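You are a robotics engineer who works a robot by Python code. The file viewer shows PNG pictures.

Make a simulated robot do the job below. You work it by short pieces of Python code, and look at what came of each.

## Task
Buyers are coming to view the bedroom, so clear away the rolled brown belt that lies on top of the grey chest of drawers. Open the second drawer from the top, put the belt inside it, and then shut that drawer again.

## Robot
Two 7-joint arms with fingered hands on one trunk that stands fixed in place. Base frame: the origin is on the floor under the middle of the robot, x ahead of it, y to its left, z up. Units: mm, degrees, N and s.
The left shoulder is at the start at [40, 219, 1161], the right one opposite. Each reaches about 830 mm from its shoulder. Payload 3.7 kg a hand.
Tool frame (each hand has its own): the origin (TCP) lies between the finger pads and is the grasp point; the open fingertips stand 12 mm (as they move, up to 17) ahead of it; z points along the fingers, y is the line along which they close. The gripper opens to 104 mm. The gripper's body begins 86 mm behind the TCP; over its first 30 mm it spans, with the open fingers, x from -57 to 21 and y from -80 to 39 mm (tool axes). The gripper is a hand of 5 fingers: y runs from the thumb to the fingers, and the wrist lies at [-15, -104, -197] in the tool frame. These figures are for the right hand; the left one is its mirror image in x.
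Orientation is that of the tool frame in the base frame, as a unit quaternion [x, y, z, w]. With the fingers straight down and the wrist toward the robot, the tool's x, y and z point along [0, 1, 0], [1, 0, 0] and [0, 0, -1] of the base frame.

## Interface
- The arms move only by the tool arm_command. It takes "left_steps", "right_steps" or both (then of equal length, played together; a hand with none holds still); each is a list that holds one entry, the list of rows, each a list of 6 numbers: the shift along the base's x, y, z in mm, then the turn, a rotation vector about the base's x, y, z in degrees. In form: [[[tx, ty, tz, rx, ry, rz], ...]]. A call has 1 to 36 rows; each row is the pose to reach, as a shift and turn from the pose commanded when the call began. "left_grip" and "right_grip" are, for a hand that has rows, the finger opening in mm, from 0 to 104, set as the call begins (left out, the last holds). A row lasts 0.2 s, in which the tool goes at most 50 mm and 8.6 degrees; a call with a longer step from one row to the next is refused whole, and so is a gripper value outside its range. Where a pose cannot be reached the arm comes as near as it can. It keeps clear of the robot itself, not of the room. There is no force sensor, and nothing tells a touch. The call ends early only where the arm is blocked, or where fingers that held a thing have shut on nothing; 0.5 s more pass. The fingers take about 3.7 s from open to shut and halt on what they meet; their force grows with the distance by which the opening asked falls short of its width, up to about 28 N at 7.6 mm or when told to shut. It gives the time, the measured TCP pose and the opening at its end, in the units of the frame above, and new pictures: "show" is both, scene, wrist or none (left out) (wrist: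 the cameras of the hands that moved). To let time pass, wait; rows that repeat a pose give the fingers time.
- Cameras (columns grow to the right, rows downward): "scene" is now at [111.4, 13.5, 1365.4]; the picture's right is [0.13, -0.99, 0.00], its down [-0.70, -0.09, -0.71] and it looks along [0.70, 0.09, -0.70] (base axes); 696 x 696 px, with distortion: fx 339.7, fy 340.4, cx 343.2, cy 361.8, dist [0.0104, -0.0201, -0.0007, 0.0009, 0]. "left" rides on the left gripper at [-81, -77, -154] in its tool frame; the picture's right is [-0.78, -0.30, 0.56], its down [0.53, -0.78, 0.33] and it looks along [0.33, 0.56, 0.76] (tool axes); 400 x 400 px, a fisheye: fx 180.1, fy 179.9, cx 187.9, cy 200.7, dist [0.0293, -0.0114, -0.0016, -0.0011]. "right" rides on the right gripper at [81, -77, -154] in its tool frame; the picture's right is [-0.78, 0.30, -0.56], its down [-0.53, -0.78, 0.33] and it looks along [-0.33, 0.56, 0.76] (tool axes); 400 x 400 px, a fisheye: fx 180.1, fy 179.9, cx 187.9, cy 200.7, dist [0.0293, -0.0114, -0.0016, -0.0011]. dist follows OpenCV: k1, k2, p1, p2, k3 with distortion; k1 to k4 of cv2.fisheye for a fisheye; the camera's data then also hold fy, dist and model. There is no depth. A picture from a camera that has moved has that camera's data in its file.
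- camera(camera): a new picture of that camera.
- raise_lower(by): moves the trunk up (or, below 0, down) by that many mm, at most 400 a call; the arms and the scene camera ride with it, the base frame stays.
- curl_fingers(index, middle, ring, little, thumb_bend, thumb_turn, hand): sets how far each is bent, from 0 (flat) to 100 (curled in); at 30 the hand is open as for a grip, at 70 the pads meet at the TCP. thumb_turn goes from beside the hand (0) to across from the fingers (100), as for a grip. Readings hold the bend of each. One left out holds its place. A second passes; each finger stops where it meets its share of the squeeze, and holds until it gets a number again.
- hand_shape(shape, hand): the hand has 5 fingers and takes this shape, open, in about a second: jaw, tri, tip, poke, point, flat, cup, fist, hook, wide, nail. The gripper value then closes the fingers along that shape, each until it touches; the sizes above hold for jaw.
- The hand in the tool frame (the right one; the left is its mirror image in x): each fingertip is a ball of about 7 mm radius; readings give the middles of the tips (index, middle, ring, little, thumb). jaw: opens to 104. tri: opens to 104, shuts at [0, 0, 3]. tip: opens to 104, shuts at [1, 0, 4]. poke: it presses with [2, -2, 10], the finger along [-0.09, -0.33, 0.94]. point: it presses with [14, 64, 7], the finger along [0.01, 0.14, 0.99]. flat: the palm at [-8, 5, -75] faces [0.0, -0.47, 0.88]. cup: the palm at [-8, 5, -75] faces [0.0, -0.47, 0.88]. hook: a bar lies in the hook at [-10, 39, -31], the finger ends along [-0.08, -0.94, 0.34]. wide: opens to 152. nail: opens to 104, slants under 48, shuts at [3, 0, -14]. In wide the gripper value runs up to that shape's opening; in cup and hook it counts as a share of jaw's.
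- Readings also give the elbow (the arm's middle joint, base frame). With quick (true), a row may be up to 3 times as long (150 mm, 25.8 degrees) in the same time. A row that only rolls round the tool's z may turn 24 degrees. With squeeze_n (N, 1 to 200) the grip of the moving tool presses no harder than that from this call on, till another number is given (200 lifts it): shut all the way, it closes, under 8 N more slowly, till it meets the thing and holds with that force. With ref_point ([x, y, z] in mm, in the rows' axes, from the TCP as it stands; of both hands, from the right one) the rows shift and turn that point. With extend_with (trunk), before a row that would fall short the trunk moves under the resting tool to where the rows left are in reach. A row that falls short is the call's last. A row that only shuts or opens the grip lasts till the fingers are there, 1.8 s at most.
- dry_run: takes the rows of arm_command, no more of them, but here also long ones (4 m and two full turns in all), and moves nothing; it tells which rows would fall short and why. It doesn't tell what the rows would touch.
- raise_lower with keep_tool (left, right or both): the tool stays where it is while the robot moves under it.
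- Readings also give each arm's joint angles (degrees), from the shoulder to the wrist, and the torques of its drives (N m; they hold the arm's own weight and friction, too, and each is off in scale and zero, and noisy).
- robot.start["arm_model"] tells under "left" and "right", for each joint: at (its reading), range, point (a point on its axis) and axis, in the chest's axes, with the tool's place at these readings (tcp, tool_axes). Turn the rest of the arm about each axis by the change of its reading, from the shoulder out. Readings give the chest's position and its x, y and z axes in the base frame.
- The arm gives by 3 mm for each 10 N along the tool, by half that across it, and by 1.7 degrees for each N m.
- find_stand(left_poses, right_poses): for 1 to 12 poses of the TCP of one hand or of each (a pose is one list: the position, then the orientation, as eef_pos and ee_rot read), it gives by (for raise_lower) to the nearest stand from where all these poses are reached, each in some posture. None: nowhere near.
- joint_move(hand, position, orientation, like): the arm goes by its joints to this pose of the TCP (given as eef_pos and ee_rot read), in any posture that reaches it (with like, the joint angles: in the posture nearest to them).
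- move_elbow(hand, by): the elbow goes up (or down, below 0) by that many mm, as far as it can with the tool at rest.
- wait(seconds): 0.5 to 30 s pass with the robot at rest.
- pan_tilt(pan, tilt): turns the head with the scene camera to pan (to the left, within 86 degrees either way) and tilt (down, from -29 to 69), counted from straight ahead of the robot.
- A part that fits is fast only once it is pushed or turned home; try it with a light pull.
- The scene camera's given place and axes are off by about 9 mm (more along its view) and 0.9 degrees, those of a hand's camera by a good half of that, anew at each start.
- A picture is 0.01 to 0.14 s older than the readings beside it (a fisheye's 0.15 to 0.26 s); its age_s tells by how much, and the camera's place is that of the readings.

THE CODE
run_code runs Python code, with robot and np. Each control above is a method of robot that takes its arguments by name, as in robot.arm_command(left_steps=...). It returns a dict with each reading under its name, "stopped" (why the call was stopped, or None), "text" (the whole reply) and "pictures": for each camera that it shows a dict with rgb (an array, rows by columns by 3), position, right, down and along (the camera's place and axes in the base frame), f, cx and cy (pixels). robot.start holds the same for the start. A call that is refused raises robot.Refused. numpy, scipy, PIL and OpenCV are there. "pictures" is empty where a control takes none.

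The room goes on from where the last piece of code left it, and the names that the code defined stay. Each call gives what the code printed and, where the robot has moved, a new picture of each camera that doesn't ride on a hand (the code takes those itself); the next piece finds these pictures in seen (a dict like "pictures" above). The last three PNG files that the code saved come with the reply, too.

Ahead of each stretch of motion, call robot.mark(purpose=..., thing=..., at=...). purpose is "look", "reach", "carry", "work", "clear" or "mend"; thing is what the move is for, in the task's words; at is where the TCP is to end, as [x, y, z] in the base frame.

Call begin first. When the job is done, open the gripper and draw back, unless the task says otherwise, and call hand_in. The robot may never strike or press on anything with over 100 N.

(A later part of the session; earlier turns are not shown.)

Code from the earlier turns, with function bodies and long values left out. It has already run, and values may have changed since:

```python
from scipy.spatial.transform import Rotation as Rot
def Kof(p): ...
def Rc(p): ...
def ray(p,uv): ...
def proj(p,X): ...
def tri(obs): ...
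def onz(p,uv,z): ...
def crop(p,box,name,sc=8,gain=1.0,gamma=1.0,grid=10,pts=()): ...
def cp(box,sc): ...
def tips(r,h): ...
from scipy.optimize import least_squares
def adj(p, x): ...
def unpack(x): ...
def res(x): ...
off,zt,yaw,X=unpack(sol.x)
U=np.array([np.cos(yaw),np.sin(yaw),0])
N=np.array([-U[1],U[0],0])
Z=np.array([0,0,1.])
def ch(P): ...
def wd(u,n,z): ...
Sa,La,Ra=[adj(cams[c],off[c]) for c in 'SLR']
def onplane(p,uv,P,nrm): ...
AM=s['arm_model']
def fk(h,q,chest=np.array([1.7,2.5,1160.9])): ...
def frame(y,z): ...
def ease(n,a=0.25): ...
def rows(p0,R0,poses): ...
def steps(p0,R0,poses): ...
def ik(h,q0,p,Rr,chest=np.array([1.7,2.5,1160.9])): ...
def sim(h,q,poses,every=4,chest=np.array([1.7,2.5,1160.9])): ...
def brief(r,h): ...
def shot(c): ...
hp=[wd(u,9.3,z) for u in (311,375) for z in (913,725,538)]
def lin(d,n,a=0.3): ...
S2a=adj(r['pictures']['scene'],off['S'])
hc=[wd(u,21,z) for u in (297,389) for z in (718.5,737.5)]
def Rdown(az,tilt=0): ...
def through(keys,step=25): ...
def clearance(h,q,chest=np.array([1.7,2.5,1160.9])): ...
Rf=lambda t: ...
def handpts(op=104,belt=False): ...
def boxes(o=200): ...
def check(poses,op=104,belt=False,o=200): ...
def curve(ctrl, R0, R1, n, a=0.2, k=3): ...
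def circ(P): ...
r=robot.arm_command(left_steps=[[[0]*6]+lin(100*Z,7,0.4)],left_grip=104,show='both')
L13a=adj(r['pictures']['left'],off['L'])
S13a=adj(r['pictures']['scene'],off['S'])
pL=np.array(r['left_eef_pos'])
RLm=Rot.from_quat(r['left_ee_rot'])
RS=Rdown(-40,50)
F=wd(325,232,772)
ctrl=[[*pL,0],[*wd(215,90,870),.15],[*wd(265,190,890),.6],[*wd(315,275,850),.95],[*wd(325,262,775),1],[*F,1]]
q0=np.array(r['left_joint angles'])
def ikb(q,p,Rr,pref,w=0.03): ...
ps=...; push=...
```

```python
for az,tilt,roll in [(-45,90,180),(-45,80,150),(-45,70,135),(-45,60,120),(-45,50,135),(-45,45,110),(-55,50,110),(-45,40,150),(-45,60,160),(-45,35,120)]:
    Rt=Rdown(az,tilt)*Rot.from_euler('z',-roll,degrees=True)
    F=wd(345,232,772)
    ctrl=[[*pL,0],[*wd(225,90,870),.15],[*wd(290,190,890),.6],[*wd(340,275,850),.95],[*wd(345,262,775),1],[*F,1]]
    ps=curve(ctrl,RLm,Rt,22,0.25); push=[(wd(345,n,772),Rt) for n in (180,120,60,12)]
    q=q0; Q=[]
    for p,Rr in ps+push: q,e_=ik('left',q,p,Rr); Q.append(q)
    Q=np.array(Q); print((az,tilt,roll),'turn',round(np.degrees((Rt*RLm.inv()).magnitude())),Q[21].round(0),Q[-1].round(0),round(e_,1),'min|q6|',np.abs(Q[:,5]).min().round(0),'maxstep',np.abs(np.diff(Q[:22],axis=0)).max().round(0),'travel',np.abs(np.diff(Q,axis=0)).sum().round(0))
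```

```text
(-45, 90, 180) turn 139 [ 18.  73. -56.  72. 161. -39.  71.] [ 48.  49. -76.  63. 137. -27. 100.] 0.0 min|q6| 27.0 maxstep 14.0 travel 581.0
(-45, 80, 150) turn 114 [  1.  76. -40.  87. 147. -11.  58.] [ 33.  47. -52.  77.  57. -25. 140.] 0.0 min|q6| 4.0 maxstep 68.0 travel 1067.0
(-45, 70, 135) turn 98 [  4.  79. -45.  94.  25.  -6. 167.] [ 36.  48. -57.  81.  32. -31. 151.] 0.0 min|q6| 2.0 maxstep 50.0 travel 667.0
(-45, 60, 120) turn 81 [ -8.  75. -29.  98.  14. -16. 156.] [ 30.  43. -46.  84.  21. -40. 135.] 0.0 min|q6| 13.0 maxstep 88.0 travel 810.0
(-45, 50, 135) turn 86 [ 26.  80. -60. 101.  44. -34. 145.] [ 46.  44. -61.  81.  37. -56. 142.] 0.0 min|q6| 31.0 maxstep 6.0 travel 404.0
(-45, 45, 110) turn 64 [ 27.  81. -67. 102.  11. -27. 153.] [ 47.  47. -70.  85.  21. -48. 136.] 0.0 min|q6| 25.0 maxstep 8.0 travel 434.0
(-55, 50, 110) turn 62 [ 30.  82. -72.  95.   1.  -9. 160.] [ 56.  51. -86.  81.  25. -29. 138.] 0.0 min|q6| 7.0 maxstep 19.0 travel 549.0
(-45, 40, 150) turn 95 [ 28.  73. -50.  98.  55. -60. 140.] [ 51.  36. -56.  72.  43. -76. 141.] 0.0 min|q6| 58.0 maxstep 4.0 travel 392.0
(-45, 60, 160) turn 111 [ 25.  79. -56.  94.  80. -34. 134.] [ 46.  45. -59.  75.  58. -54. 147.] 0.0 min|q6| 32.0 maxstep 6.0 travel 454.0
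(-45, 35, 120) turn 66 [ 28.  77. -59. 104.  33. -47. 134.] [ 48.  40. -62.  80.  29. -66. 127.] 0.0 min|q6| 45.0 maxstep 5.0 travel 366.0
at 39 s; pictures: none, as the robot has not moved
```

```python
RS=Rdown(-45,66)*Rot.from_euler('z',-167,degrees=True); F=wd(345,228,776)
ctrl=[[*pL,0],[*wd(222,95,875),.12],[*wd(290,190,900),.6],[*wd(340,275,855),.95],[*wd(345,260,780),1],[*F,1]]
ps=curve(ctrl,RLm,RS,22,0.22); print(steps(pL,RLm,ps))
cs=[check(ps[:11],104),check(ps[11:16],50),check(ps[16:],20)]
for c in cs: print({k:c[k] for k in('chest','front','inner','h1','h2')})
push=[(wd(345,n,776),RS) for n in (180,120,60,14)]
c=check(push[-1:],0,o=0); print({k:c[k] for k in('chest','front','inner','h1','h2')})
t=robot.dry_run(left_steps=[rows(pL,RLm,ps+push)])['text']; print(t)
q=sim('left',r['left_joint angles'],ps+push,3)
assert t.startswith('every') and min(v[0] for c in cs[:2] for v in c.values())>18 and steps(pL,RLm,ps)[1]<8.6
robot.mark(purpose='reach',thing='front of the second drawer from the top',at=wd(345,215,776).round().tolist())
r=robot.arm_command(left_steps=[rows(pL,RLm,ps)],left_grip=0,show='both')
brief(r,'left'); print([ch(t).round(1) for t in tips(r,'left')])
L14a=adj(r['pictures']['left'],off['L']); S14a=adj(r['pictures']['scene'],off['S'])
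crop(L14a,(0,0,400,400),'b.png',2,2.2,0.8,grid=50)
crop(S14a,(90,310,370,580),'c.png',4,2.2,0.8,grid=20)
```

```text
(np.float64(24.618988925925414), np.float64(7.585094529884292))
{'chest': (25, 0, (-88, -90, -172)), 'front': (32, 10, (28, 59, 0)), 'inner': (46, 0, (0, -59, 2)), 'h1': (60, 3, (-6, 50, -40)), 'h2': (103, 10, (28, 59, 0))}
{'chest': (169, 0, (0, -32, 2)), 'front': (42, 0, (28, 32, 0)), 'inner': (72, 0, (11, 32, 4)), 'h1': (151, 0, (0, -32, 2)), 'h2': (93, 4, (11, 32, 4))}
{'chest': (209, 5, (0, -17, 2)), 'front': (8, 5, (0, -17, 2)), 'inner': (26, 5, (0, -17, 2)), 'h1': (217, 5, (0, -17, 2)), 'h2': (13, 5, (11, 17, 4))}
{'chest': (-1, 0, (0, -7, 2)), 'front': (-2, 0, (0, -7, 2)), 'inner': (15, 0, (0, -7, 2)), 'h1': (46, 0, (0, -52, -80)), 'h2': (18, 0, (28, 7, 0))}
every row is in reach
left fingertips at the last pose, as now bent (base frame): [[609.0, 304.0, 723.0], [598.0, 293.0, 719.0], [582.0, 285.0, 717.0], [559.0, 287.0, 723.0], [619.0, 249.0, 827.0]]
2 [ 44.  53. -66. 118.  20. -82.  87.] 0.0 elbow [ 176.  443. 1018.] wrist [ 118.  156. 1004.]
5 [ 44.  61. -57. 122.  35. -82.  96.] 0.0 elbow [ 179.  478. 1048.] wrist [ 155.  186. 1059.]
8 [ 40.  71. -49. 120.  50. -75. 108.] 0.0 elbow [ 169.  526. 1082.] wrist [ 200.  234. 1082.]
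11 [ 35.  82. -47. 115.  65. -61. 118.] 0.0 elbow [ 152.  567. 1123.] wrist [ 241.  290. 1080.]
14 [ 30.  90. -50. 108.  82. -45. 122.] 0.0 elbow [ 137.  589. 1157.] wrist [ 277.  350. 1059.]
17 [ 25.  89. -56.  97. 101. -33. 118.] 0.0 elbow [ 137.  588. 1149.] wrist [301. 397. 998.]
20 [ 25.  80. -57.  90.  98. -31. 123.] 0.0 elbow [ 148.  566. 1100.] wrist [306. 373. 947.]
23 [ 38.  64. -59.  86.  78. -42. 141.] 0.0 elbow [ 169.  500. 1045.] wrist [306. 260. 946.]
25 [ 47.  47. -61.  74.  69. -48. 147.] 0.0 elbow [ 180.  410. 1014.] wrist [306. 154. 946.]
t 44.2 stop None tcp [459.4 427.9 774.2] ch [344.3 228.3 774.2] open 0.1 q [22.8, 78.7, -53.3, 90.3, 95.8, -32.6, 124.3] tau [7.38, 11.82, 5.18, 1.55, 0.01, 0.48, 0.22] elbow [ 148.  565. 1097.] chest [2.1, 1.4, 1161.7]
  tips [[-6.7, 1.2, 4.0], [10.5, 2.8, 2.6], [26.7, 3.9, 1.4], [42.6, 5.9, -11.7], [1.3, -8.6, 2.8]] bend [70.0, 71.0, 71.0, 71.0, 70.0, 100.0]
[array([351.1, 224.5, 772.9]), array([334.7, 228. , 768.5]), array([319.2, 231. , 764.7]), array([304.1, 245.2, 765. ]), array([341.1, 222.5, 780.5])]
at 44 s; pictures: scene, b.png, c.png
```

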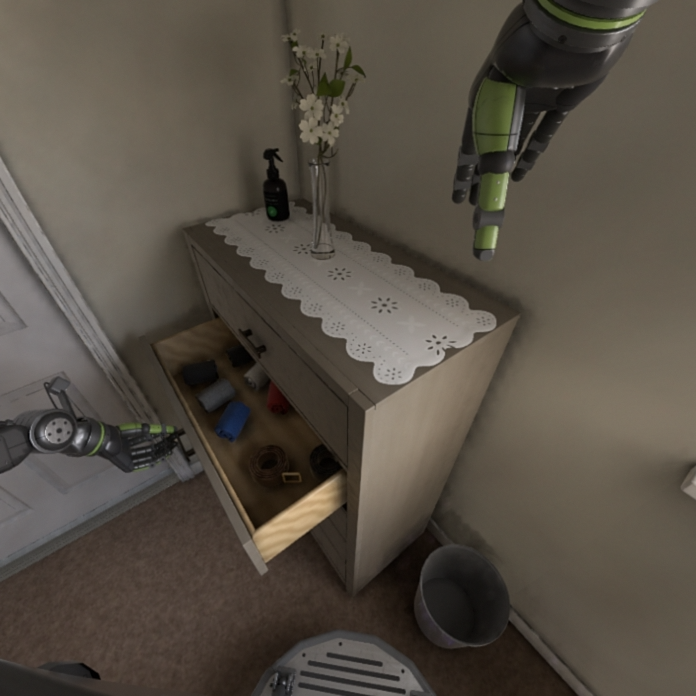

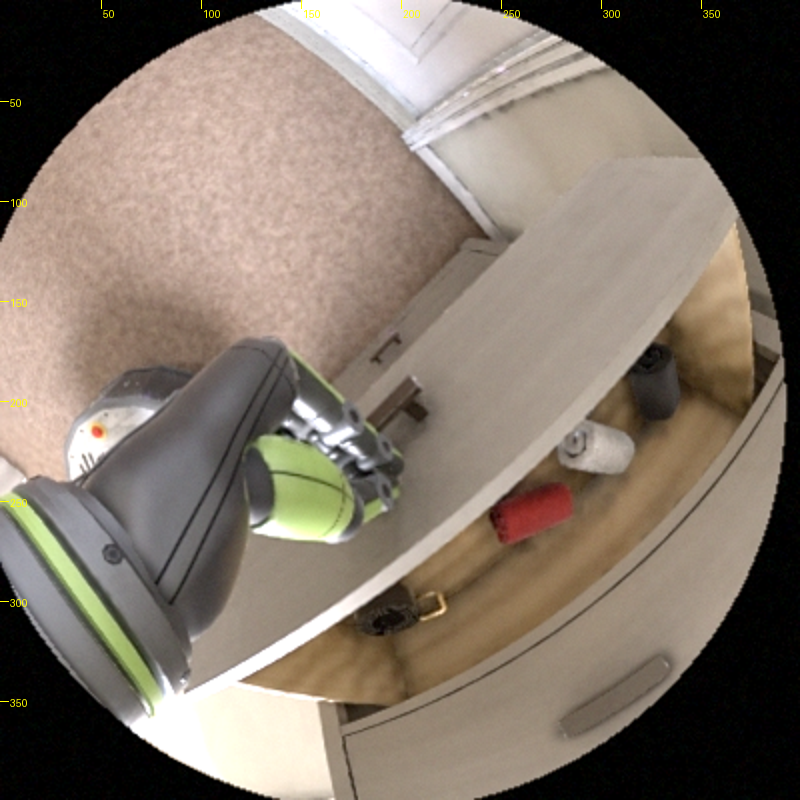

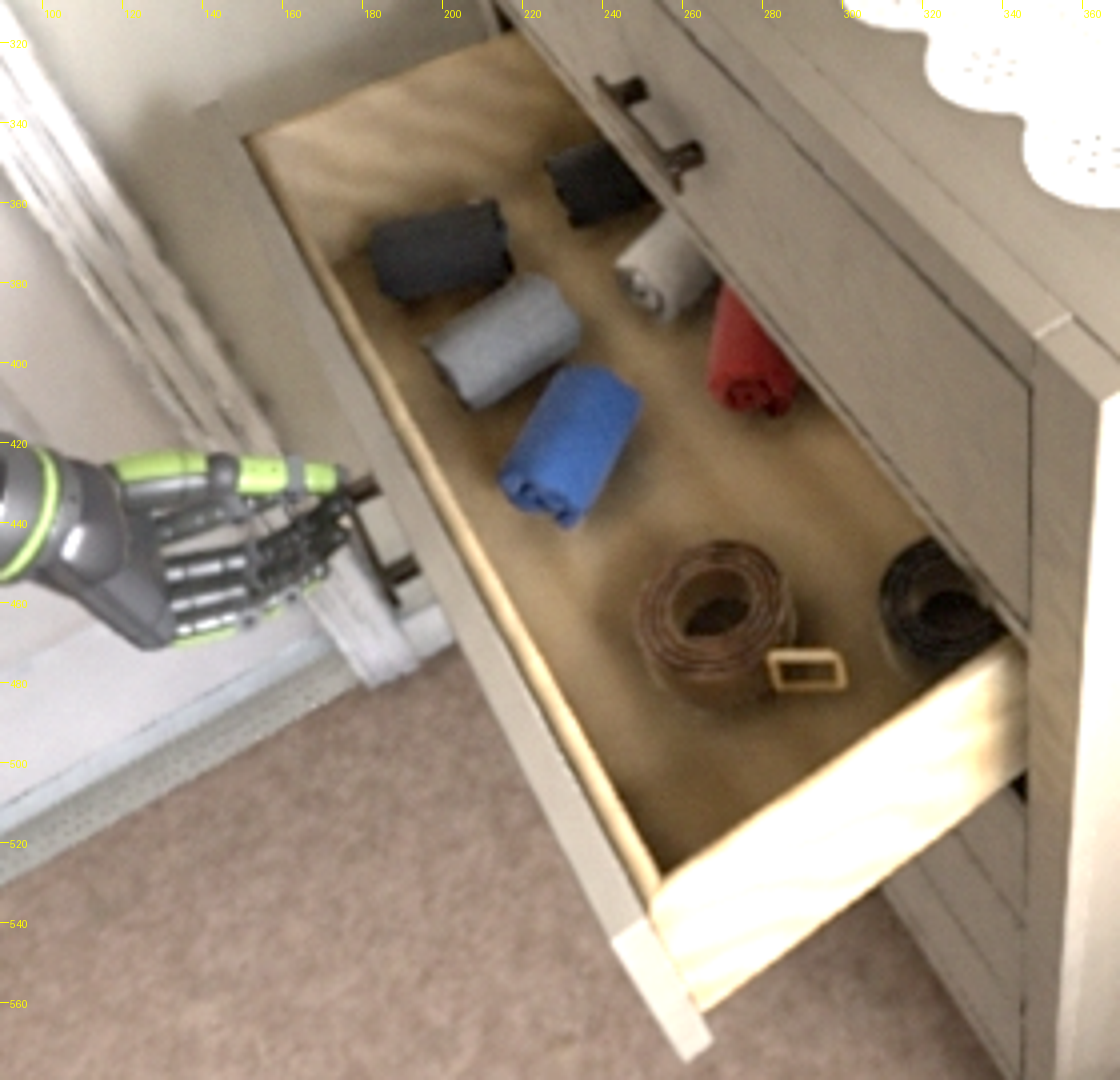

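```python
robot.mark(purpose='work',thing='second drawer from the top (push it shut)',at=wd(345,13,775).round().tolist())
r=robot.arm_command(left_steps=[lin(-215*N,18,0.4)],show='both')
brief(r,'left'); print([ch(t).round(1) for t in tips(r,'left')])
L15a=adj(r['pictures']['left'],off['L']); S15a=adj(r['pictures']['scene'],off['S'])
crop(L15a,(0,0,400,400),'a.png',3,2.2,0.8,grid=50,pts=hc)
crop(S15a,(230,370,370,540),'b.png',6,2.4,0.8,grid=20,pts=hp)
crop(S2a,(230,370,370,540),'c.png',6,2.4,0.8,grid=20,pts=hp)
```

```text
t 48.4 stop None tcp [611.4 277.7 775.1] ch [346.3  14.6 775.1] open 0.1 q [45.3, 46.8, -57.3, 75.0, 67.5, -50.0, 146.5] tau [14.59, 2.98, 5.25, 4.66, 0.13, 0.96, 0.14] elbow [ 180.  411. 1006.] chest [2.7, 2.0, 1159.3]
  tips [[-5.6, 3.4, 3.5], [12.3, 4.0, 4.0], [26.7, 3.9, 1.4], [42.6, 5.9, -11.7], [3.5, 1.0, -0.2]] bend [71.0, 71.0, 71.0, 71.0, 73.0, 100.0]
[array([352.5,  12.3, 771.8]), array([335.2,  13.6, 767.4]), array([321.1,  17.2, 765.6]), array([306. ,  31.4, 765.9]), array([343.1,  15.5, 773.6])]
at 48 s; pictures: scene, a.png, b.png, c.png
```

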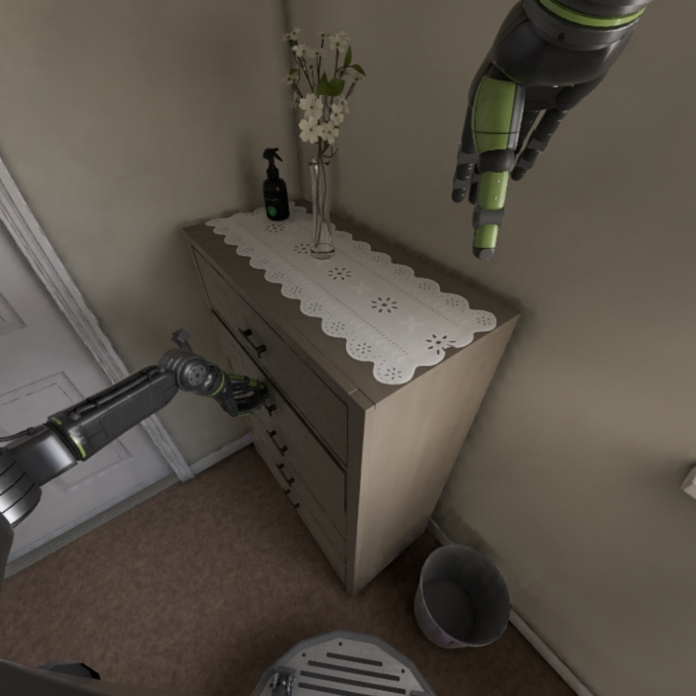

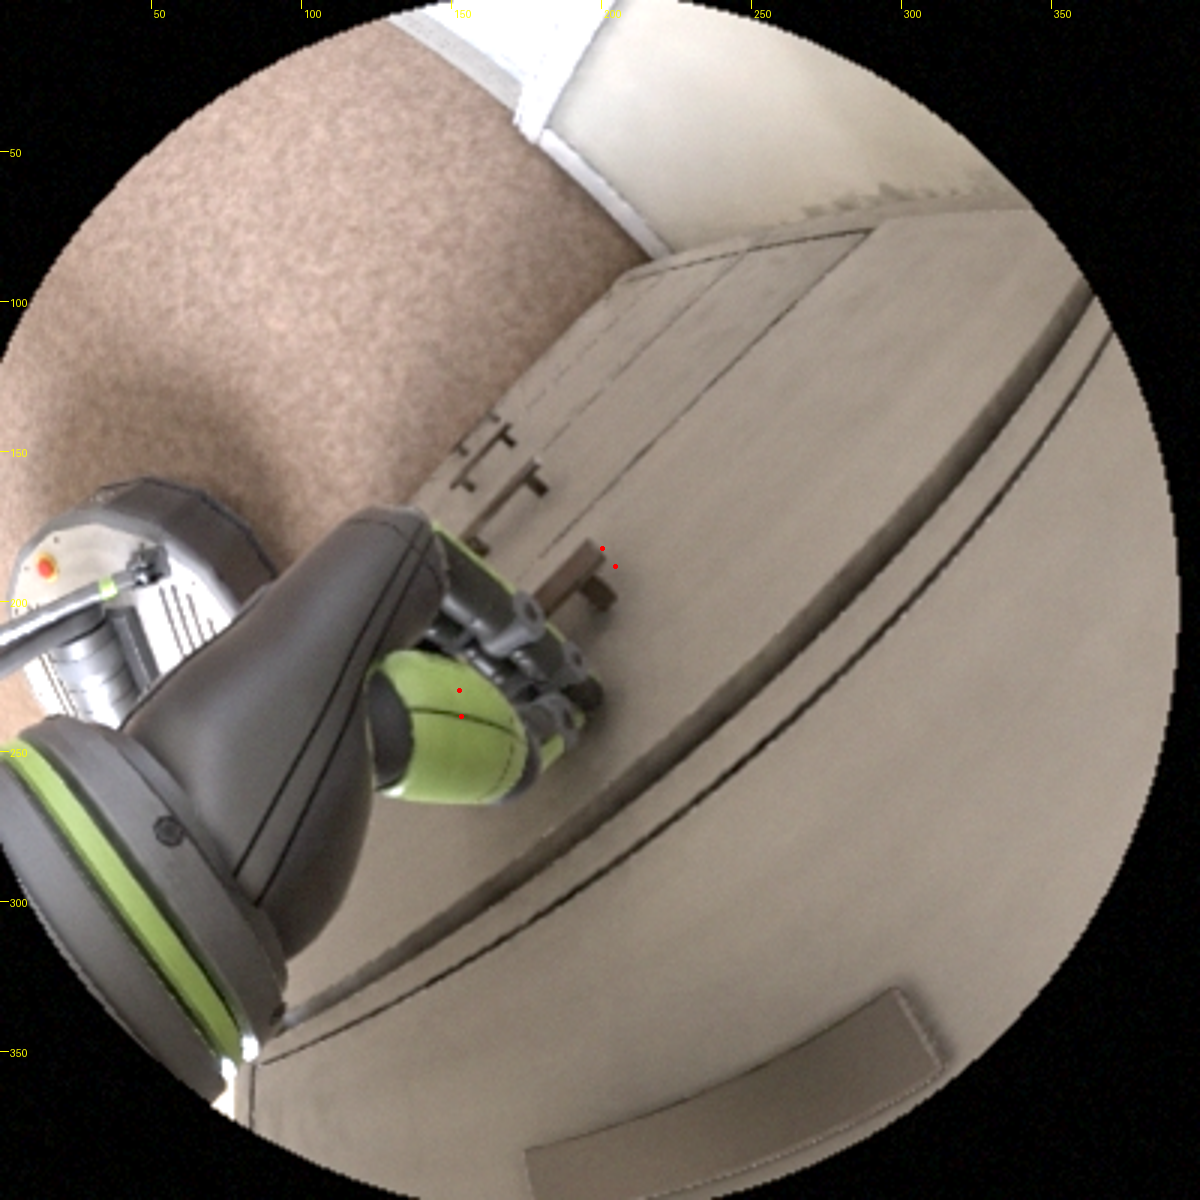

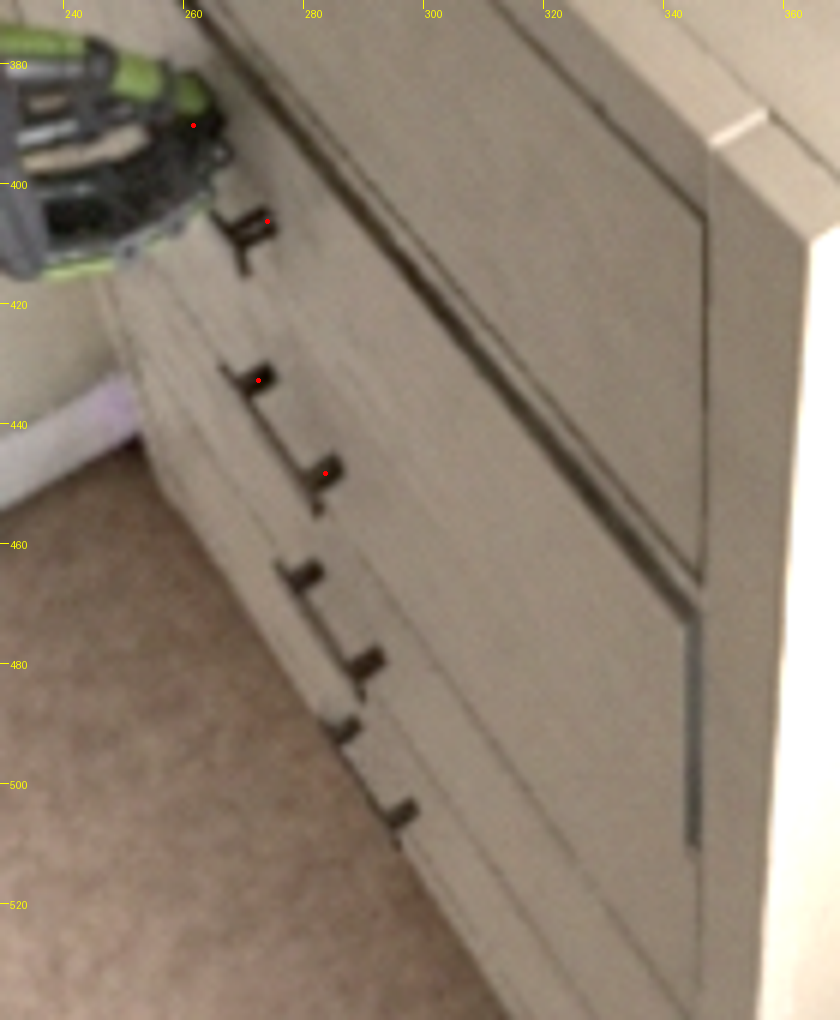

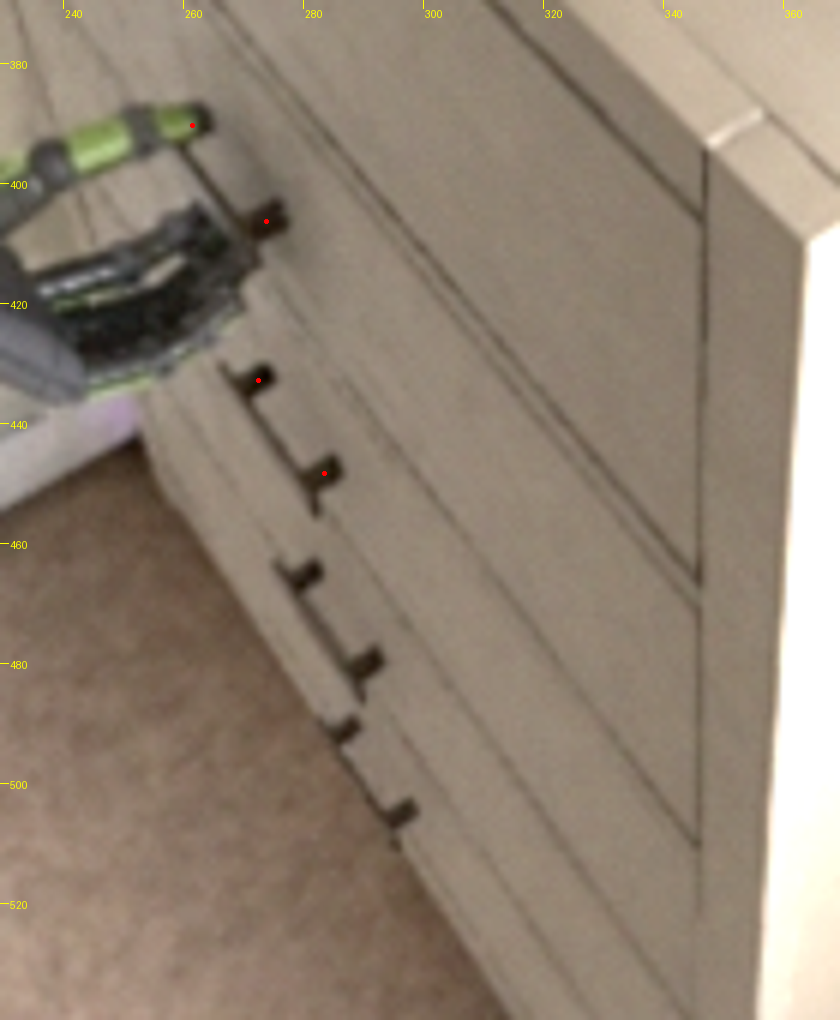

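```python
robot.mark(purpose='work',thing='second drawer from the top (push it shut)',at=wd(345,8,775).round().tolist())
r=robot.arm_command(left_steps=[lin(-7*N,3,0.4)],show='both')
brief(r,'left'); print([ch(t).round(1) for t in tips(r,'left')])
L16a=adj(r['pictures']['left'],off['L']); S16a=adj(r['pictures']['scene'],off['S'])
crop(L16a,(0,0,400,400),'a.png',3,2.2,0.8,grid=50,pts=hc)
crop(S16a,(230,370,370,540),'b.png',6,2.4,0.8,grid=20,pts=hp)
```

```text
t 49.2 stop None tcp [615.2 273.2 775.1] ch [345.8   8.8 775.1] open 0.1 q [45.8, 45.7, -57.4, 74.1, 67.0, -50.3, 146.7] tau [14.17, 2.62, 5.09, 4.89, 0.27, 1.03, 0.1] elbow [ 176.  404. 1010.] chest [2.6, 1.7, 1159.3]
  tips [[-5.6, 3.4, 3.5], [12.3, 4.0, 4.0], [26.7, 3.9, 1.4], [42.6, 5.9, -11.7], [3.5, 1.0, -0.2]] bend [71.0, 71.0, 71.0, 71.0, 73.0, 100.0]
[array([352.1,   6.4, 771.8]), array([334.7,   7.8, 767.4]), array([320.7,  11.4, 765.6]), array([305.6,  25.5, 765.9]), array([342.6,   9.7, 773.6])]
at 49 s; pictures: scene, a.png, b.png
```

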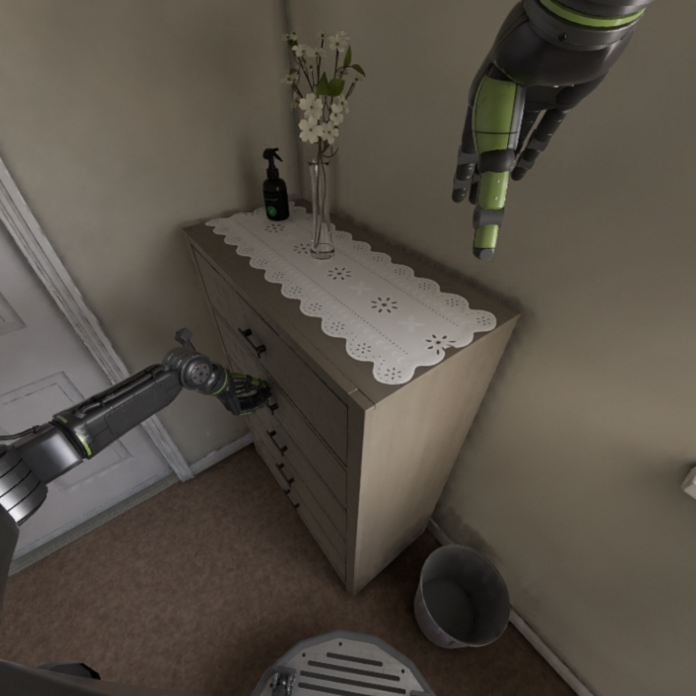

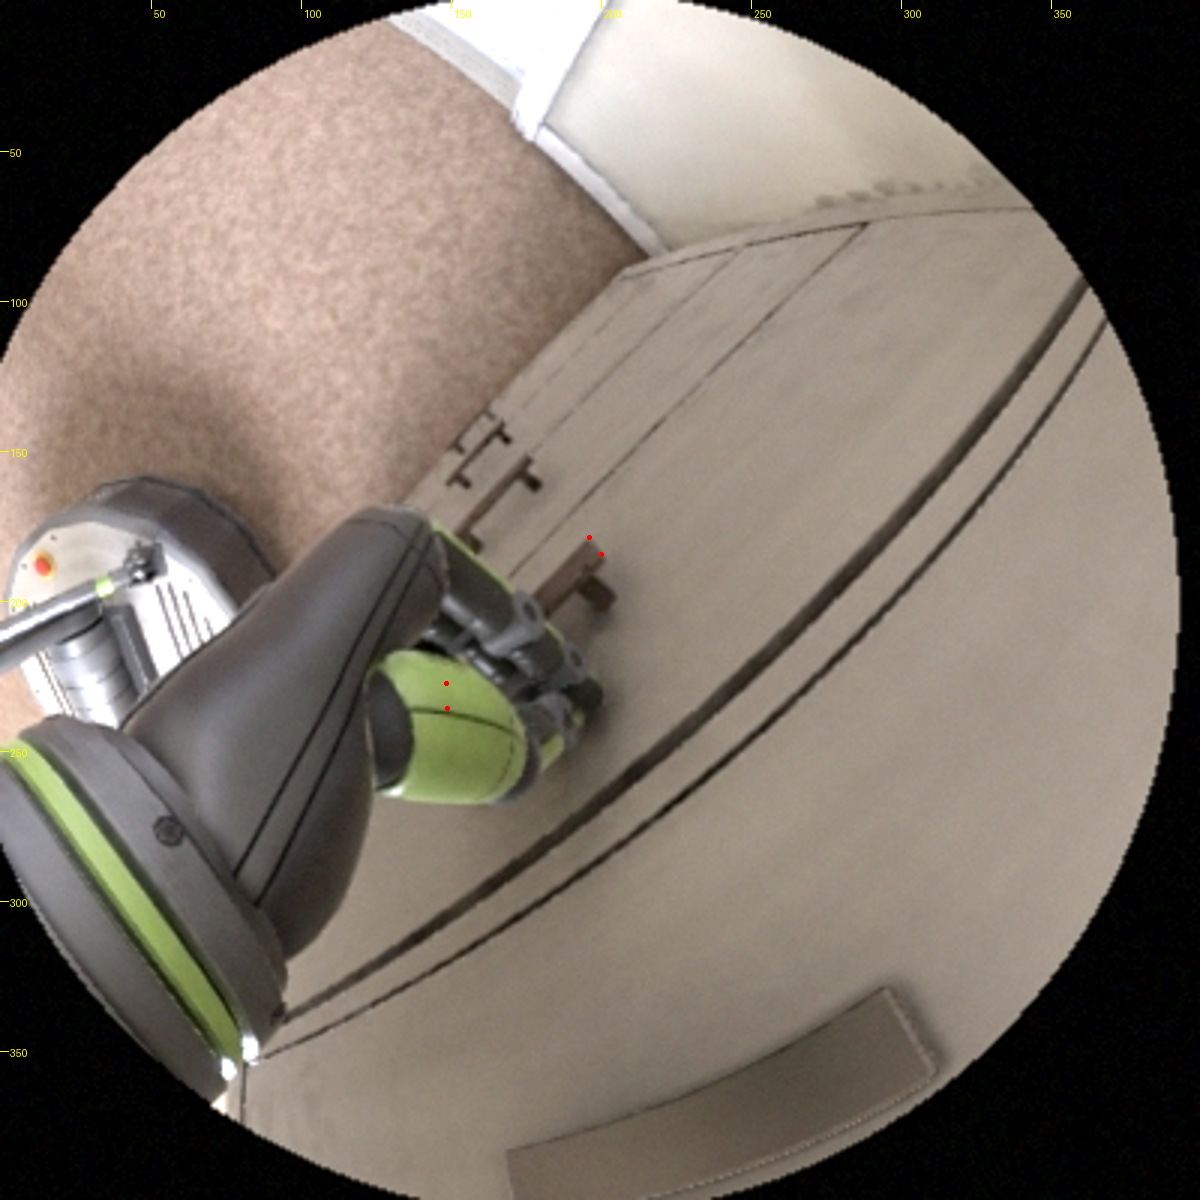

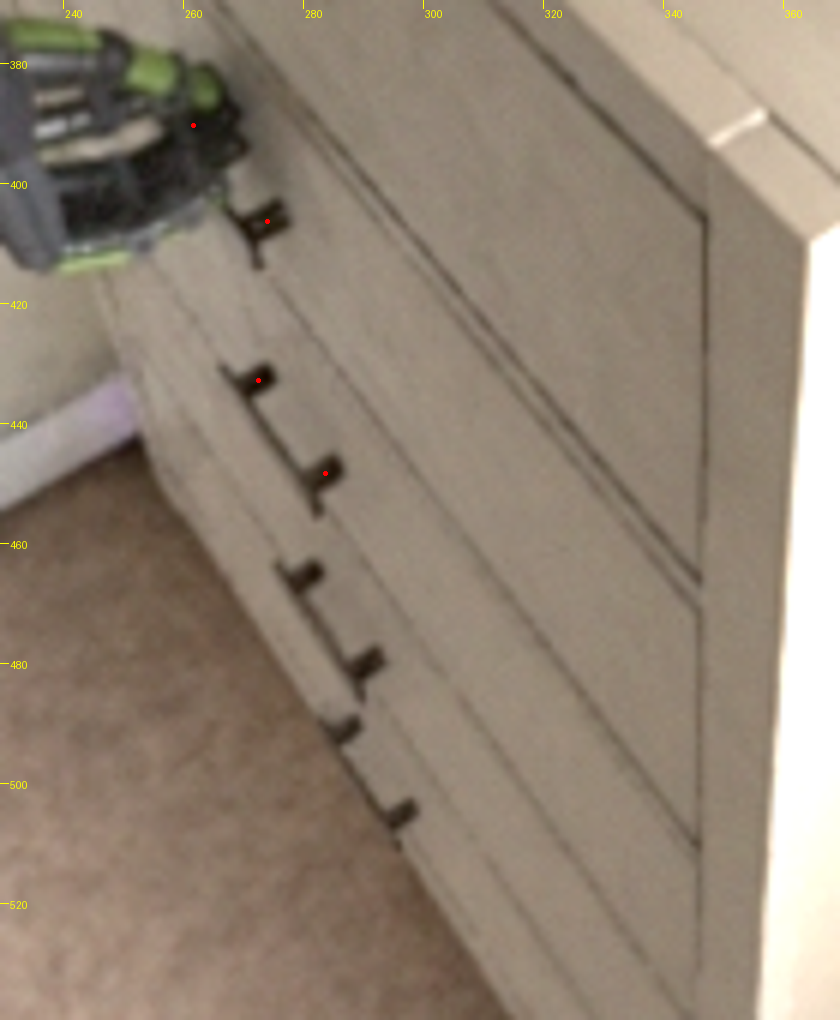

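```python
rw=lin(175*N+50*Z-20*U,16,0.15)
t=robot.dry_run(left_steps=[rw])['text']; print(t); assert t.startswith('every')
robot.mark(purpose='clear',thing='second drawer from the top',at=wd(326,183,825).round().tolist())
r=robot.arm_command(left_steps=[rw],left_grip=104,show='both')
brief(r,'left')
S17a=adj(r['pictures']['scene'],off['S'])
crop(S17a,(170,20,530,610),'a.png',2,1.9,0.8,grid=50,pts=hp)
crop(Sa,(170,20,530,610),'b.png',2,1.9,0.8,grid=50,pts=hp)
crop(S17a,(230,370,370,540),'c.png',6,2.4,0.8,grid=20,pts=hp)
```

```text
every row is in reach
left fingertips at the last pose, as now bent (base frame): [[485.0, 383.0, 822.0], [472.0, 372.0, 817.0], [458.0, 365.0, 815.0], [438.0, 365.0, 816.0], [476.0, 379.0, 823.0]]
t 52.6 stop None tcp [478.2 381.  825.3] ch [324.6 181.8 825.3] open 103.4 q [30.3, 79.3, -53.4, 100.4, 83.4, -39.8, 142.3] tau [7.32, 10.35, 5.74, 1.96, 0.03, 0.57, 0.12] elbow [ 149.  558. 1104.] chest [2.2, 2.0, 1159.6]
  tips [[-5.2, 58.1, 2.9], [11.0, 58.2, 4.0], [27.5, 59.5, 1.5], [43.1, 56.1, -18.0], [0.5, -60.0, 0.7]] bend [30.0, 30.0, 30.0, 32.0, 29.0, 97.0]
at 53 s; pictures: scene, a.png, b.png, c.png
```

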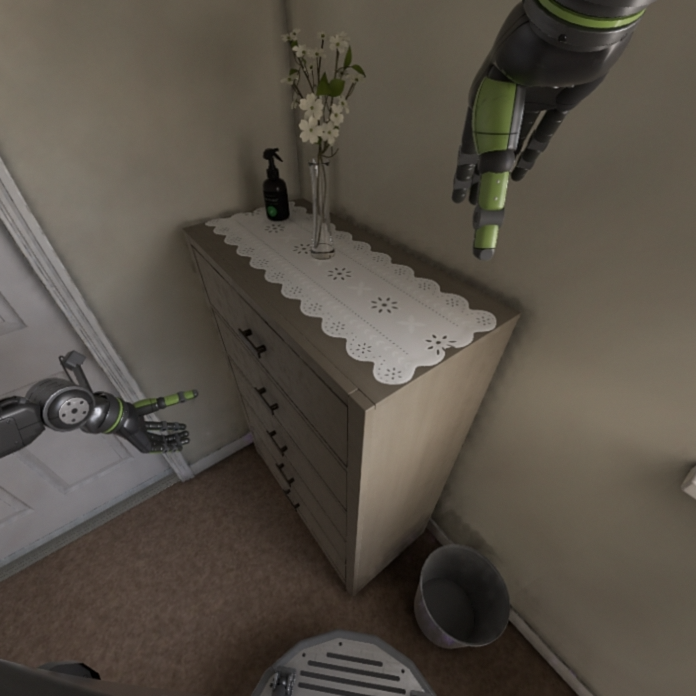

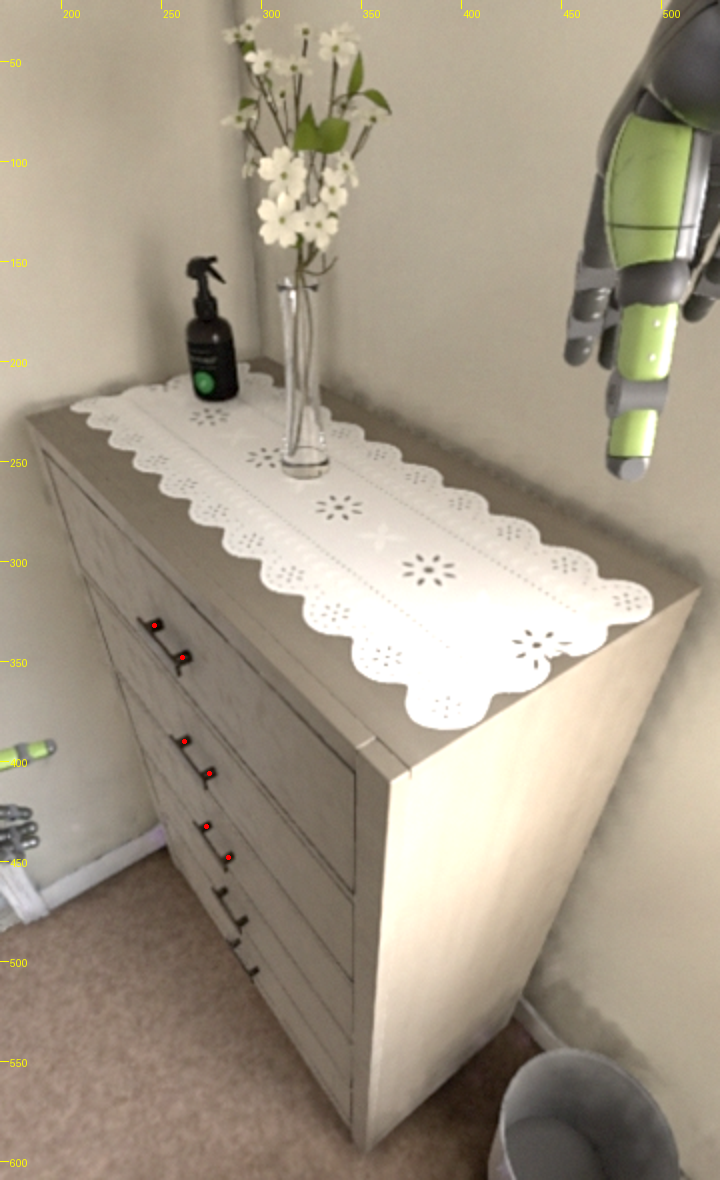

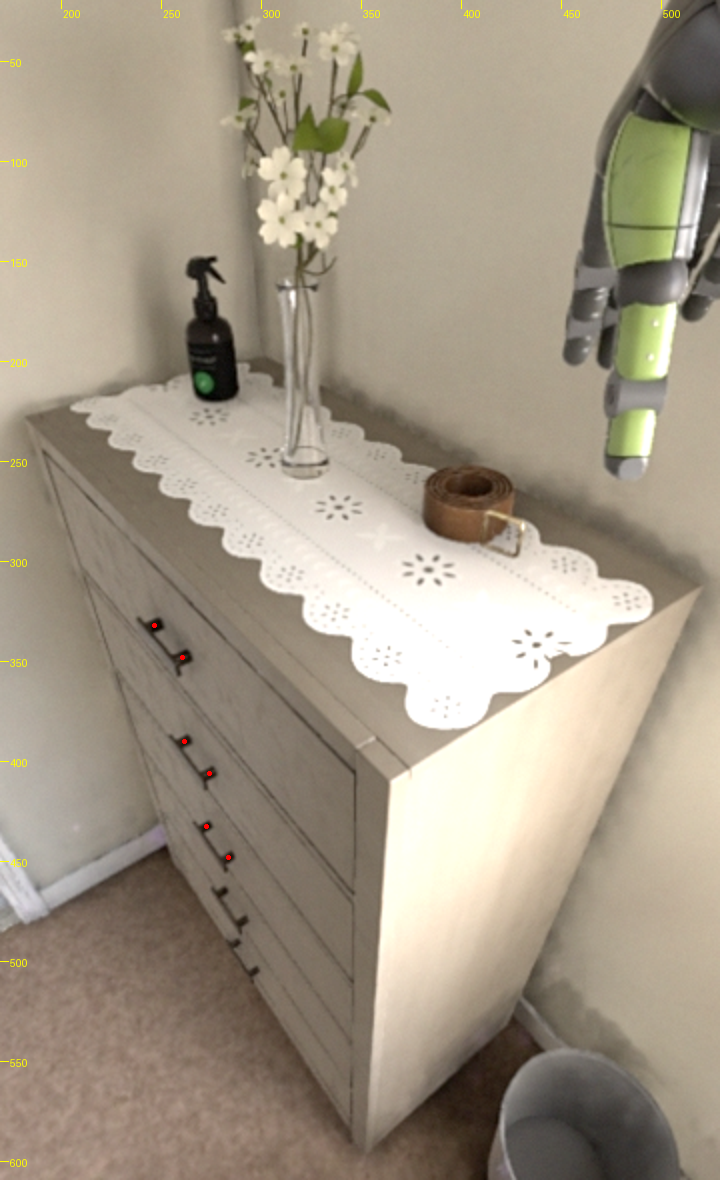

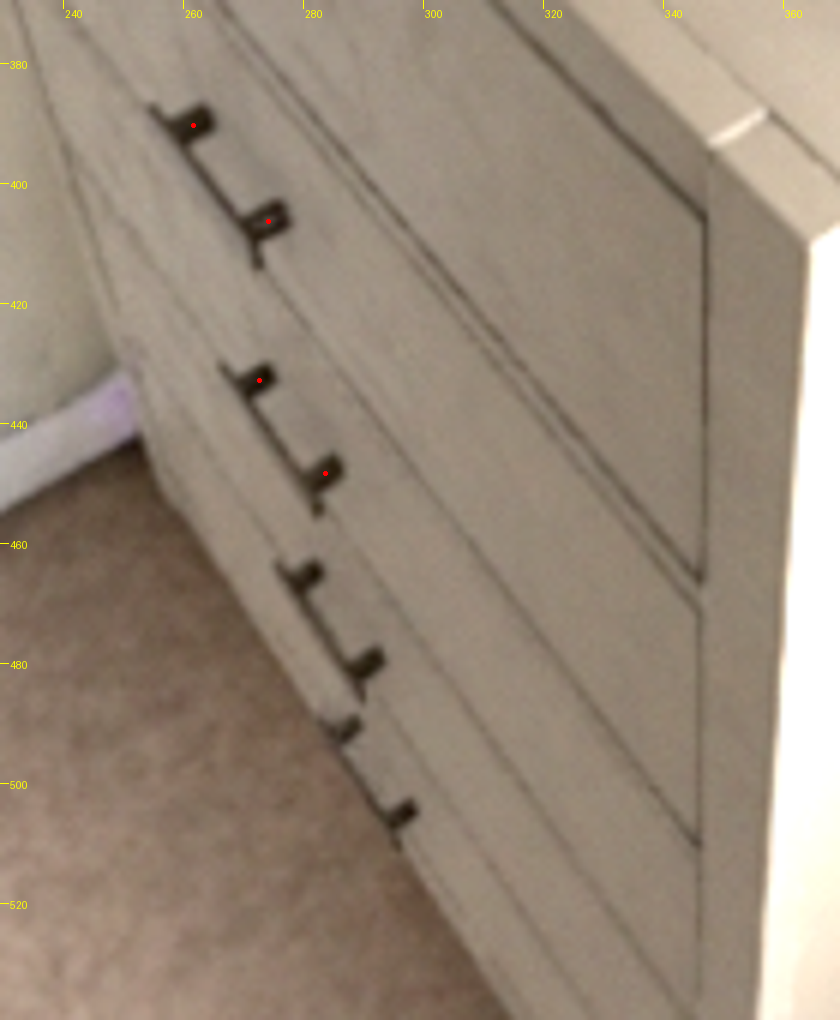

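Request:
hand_in()

```text
Handed in.
```

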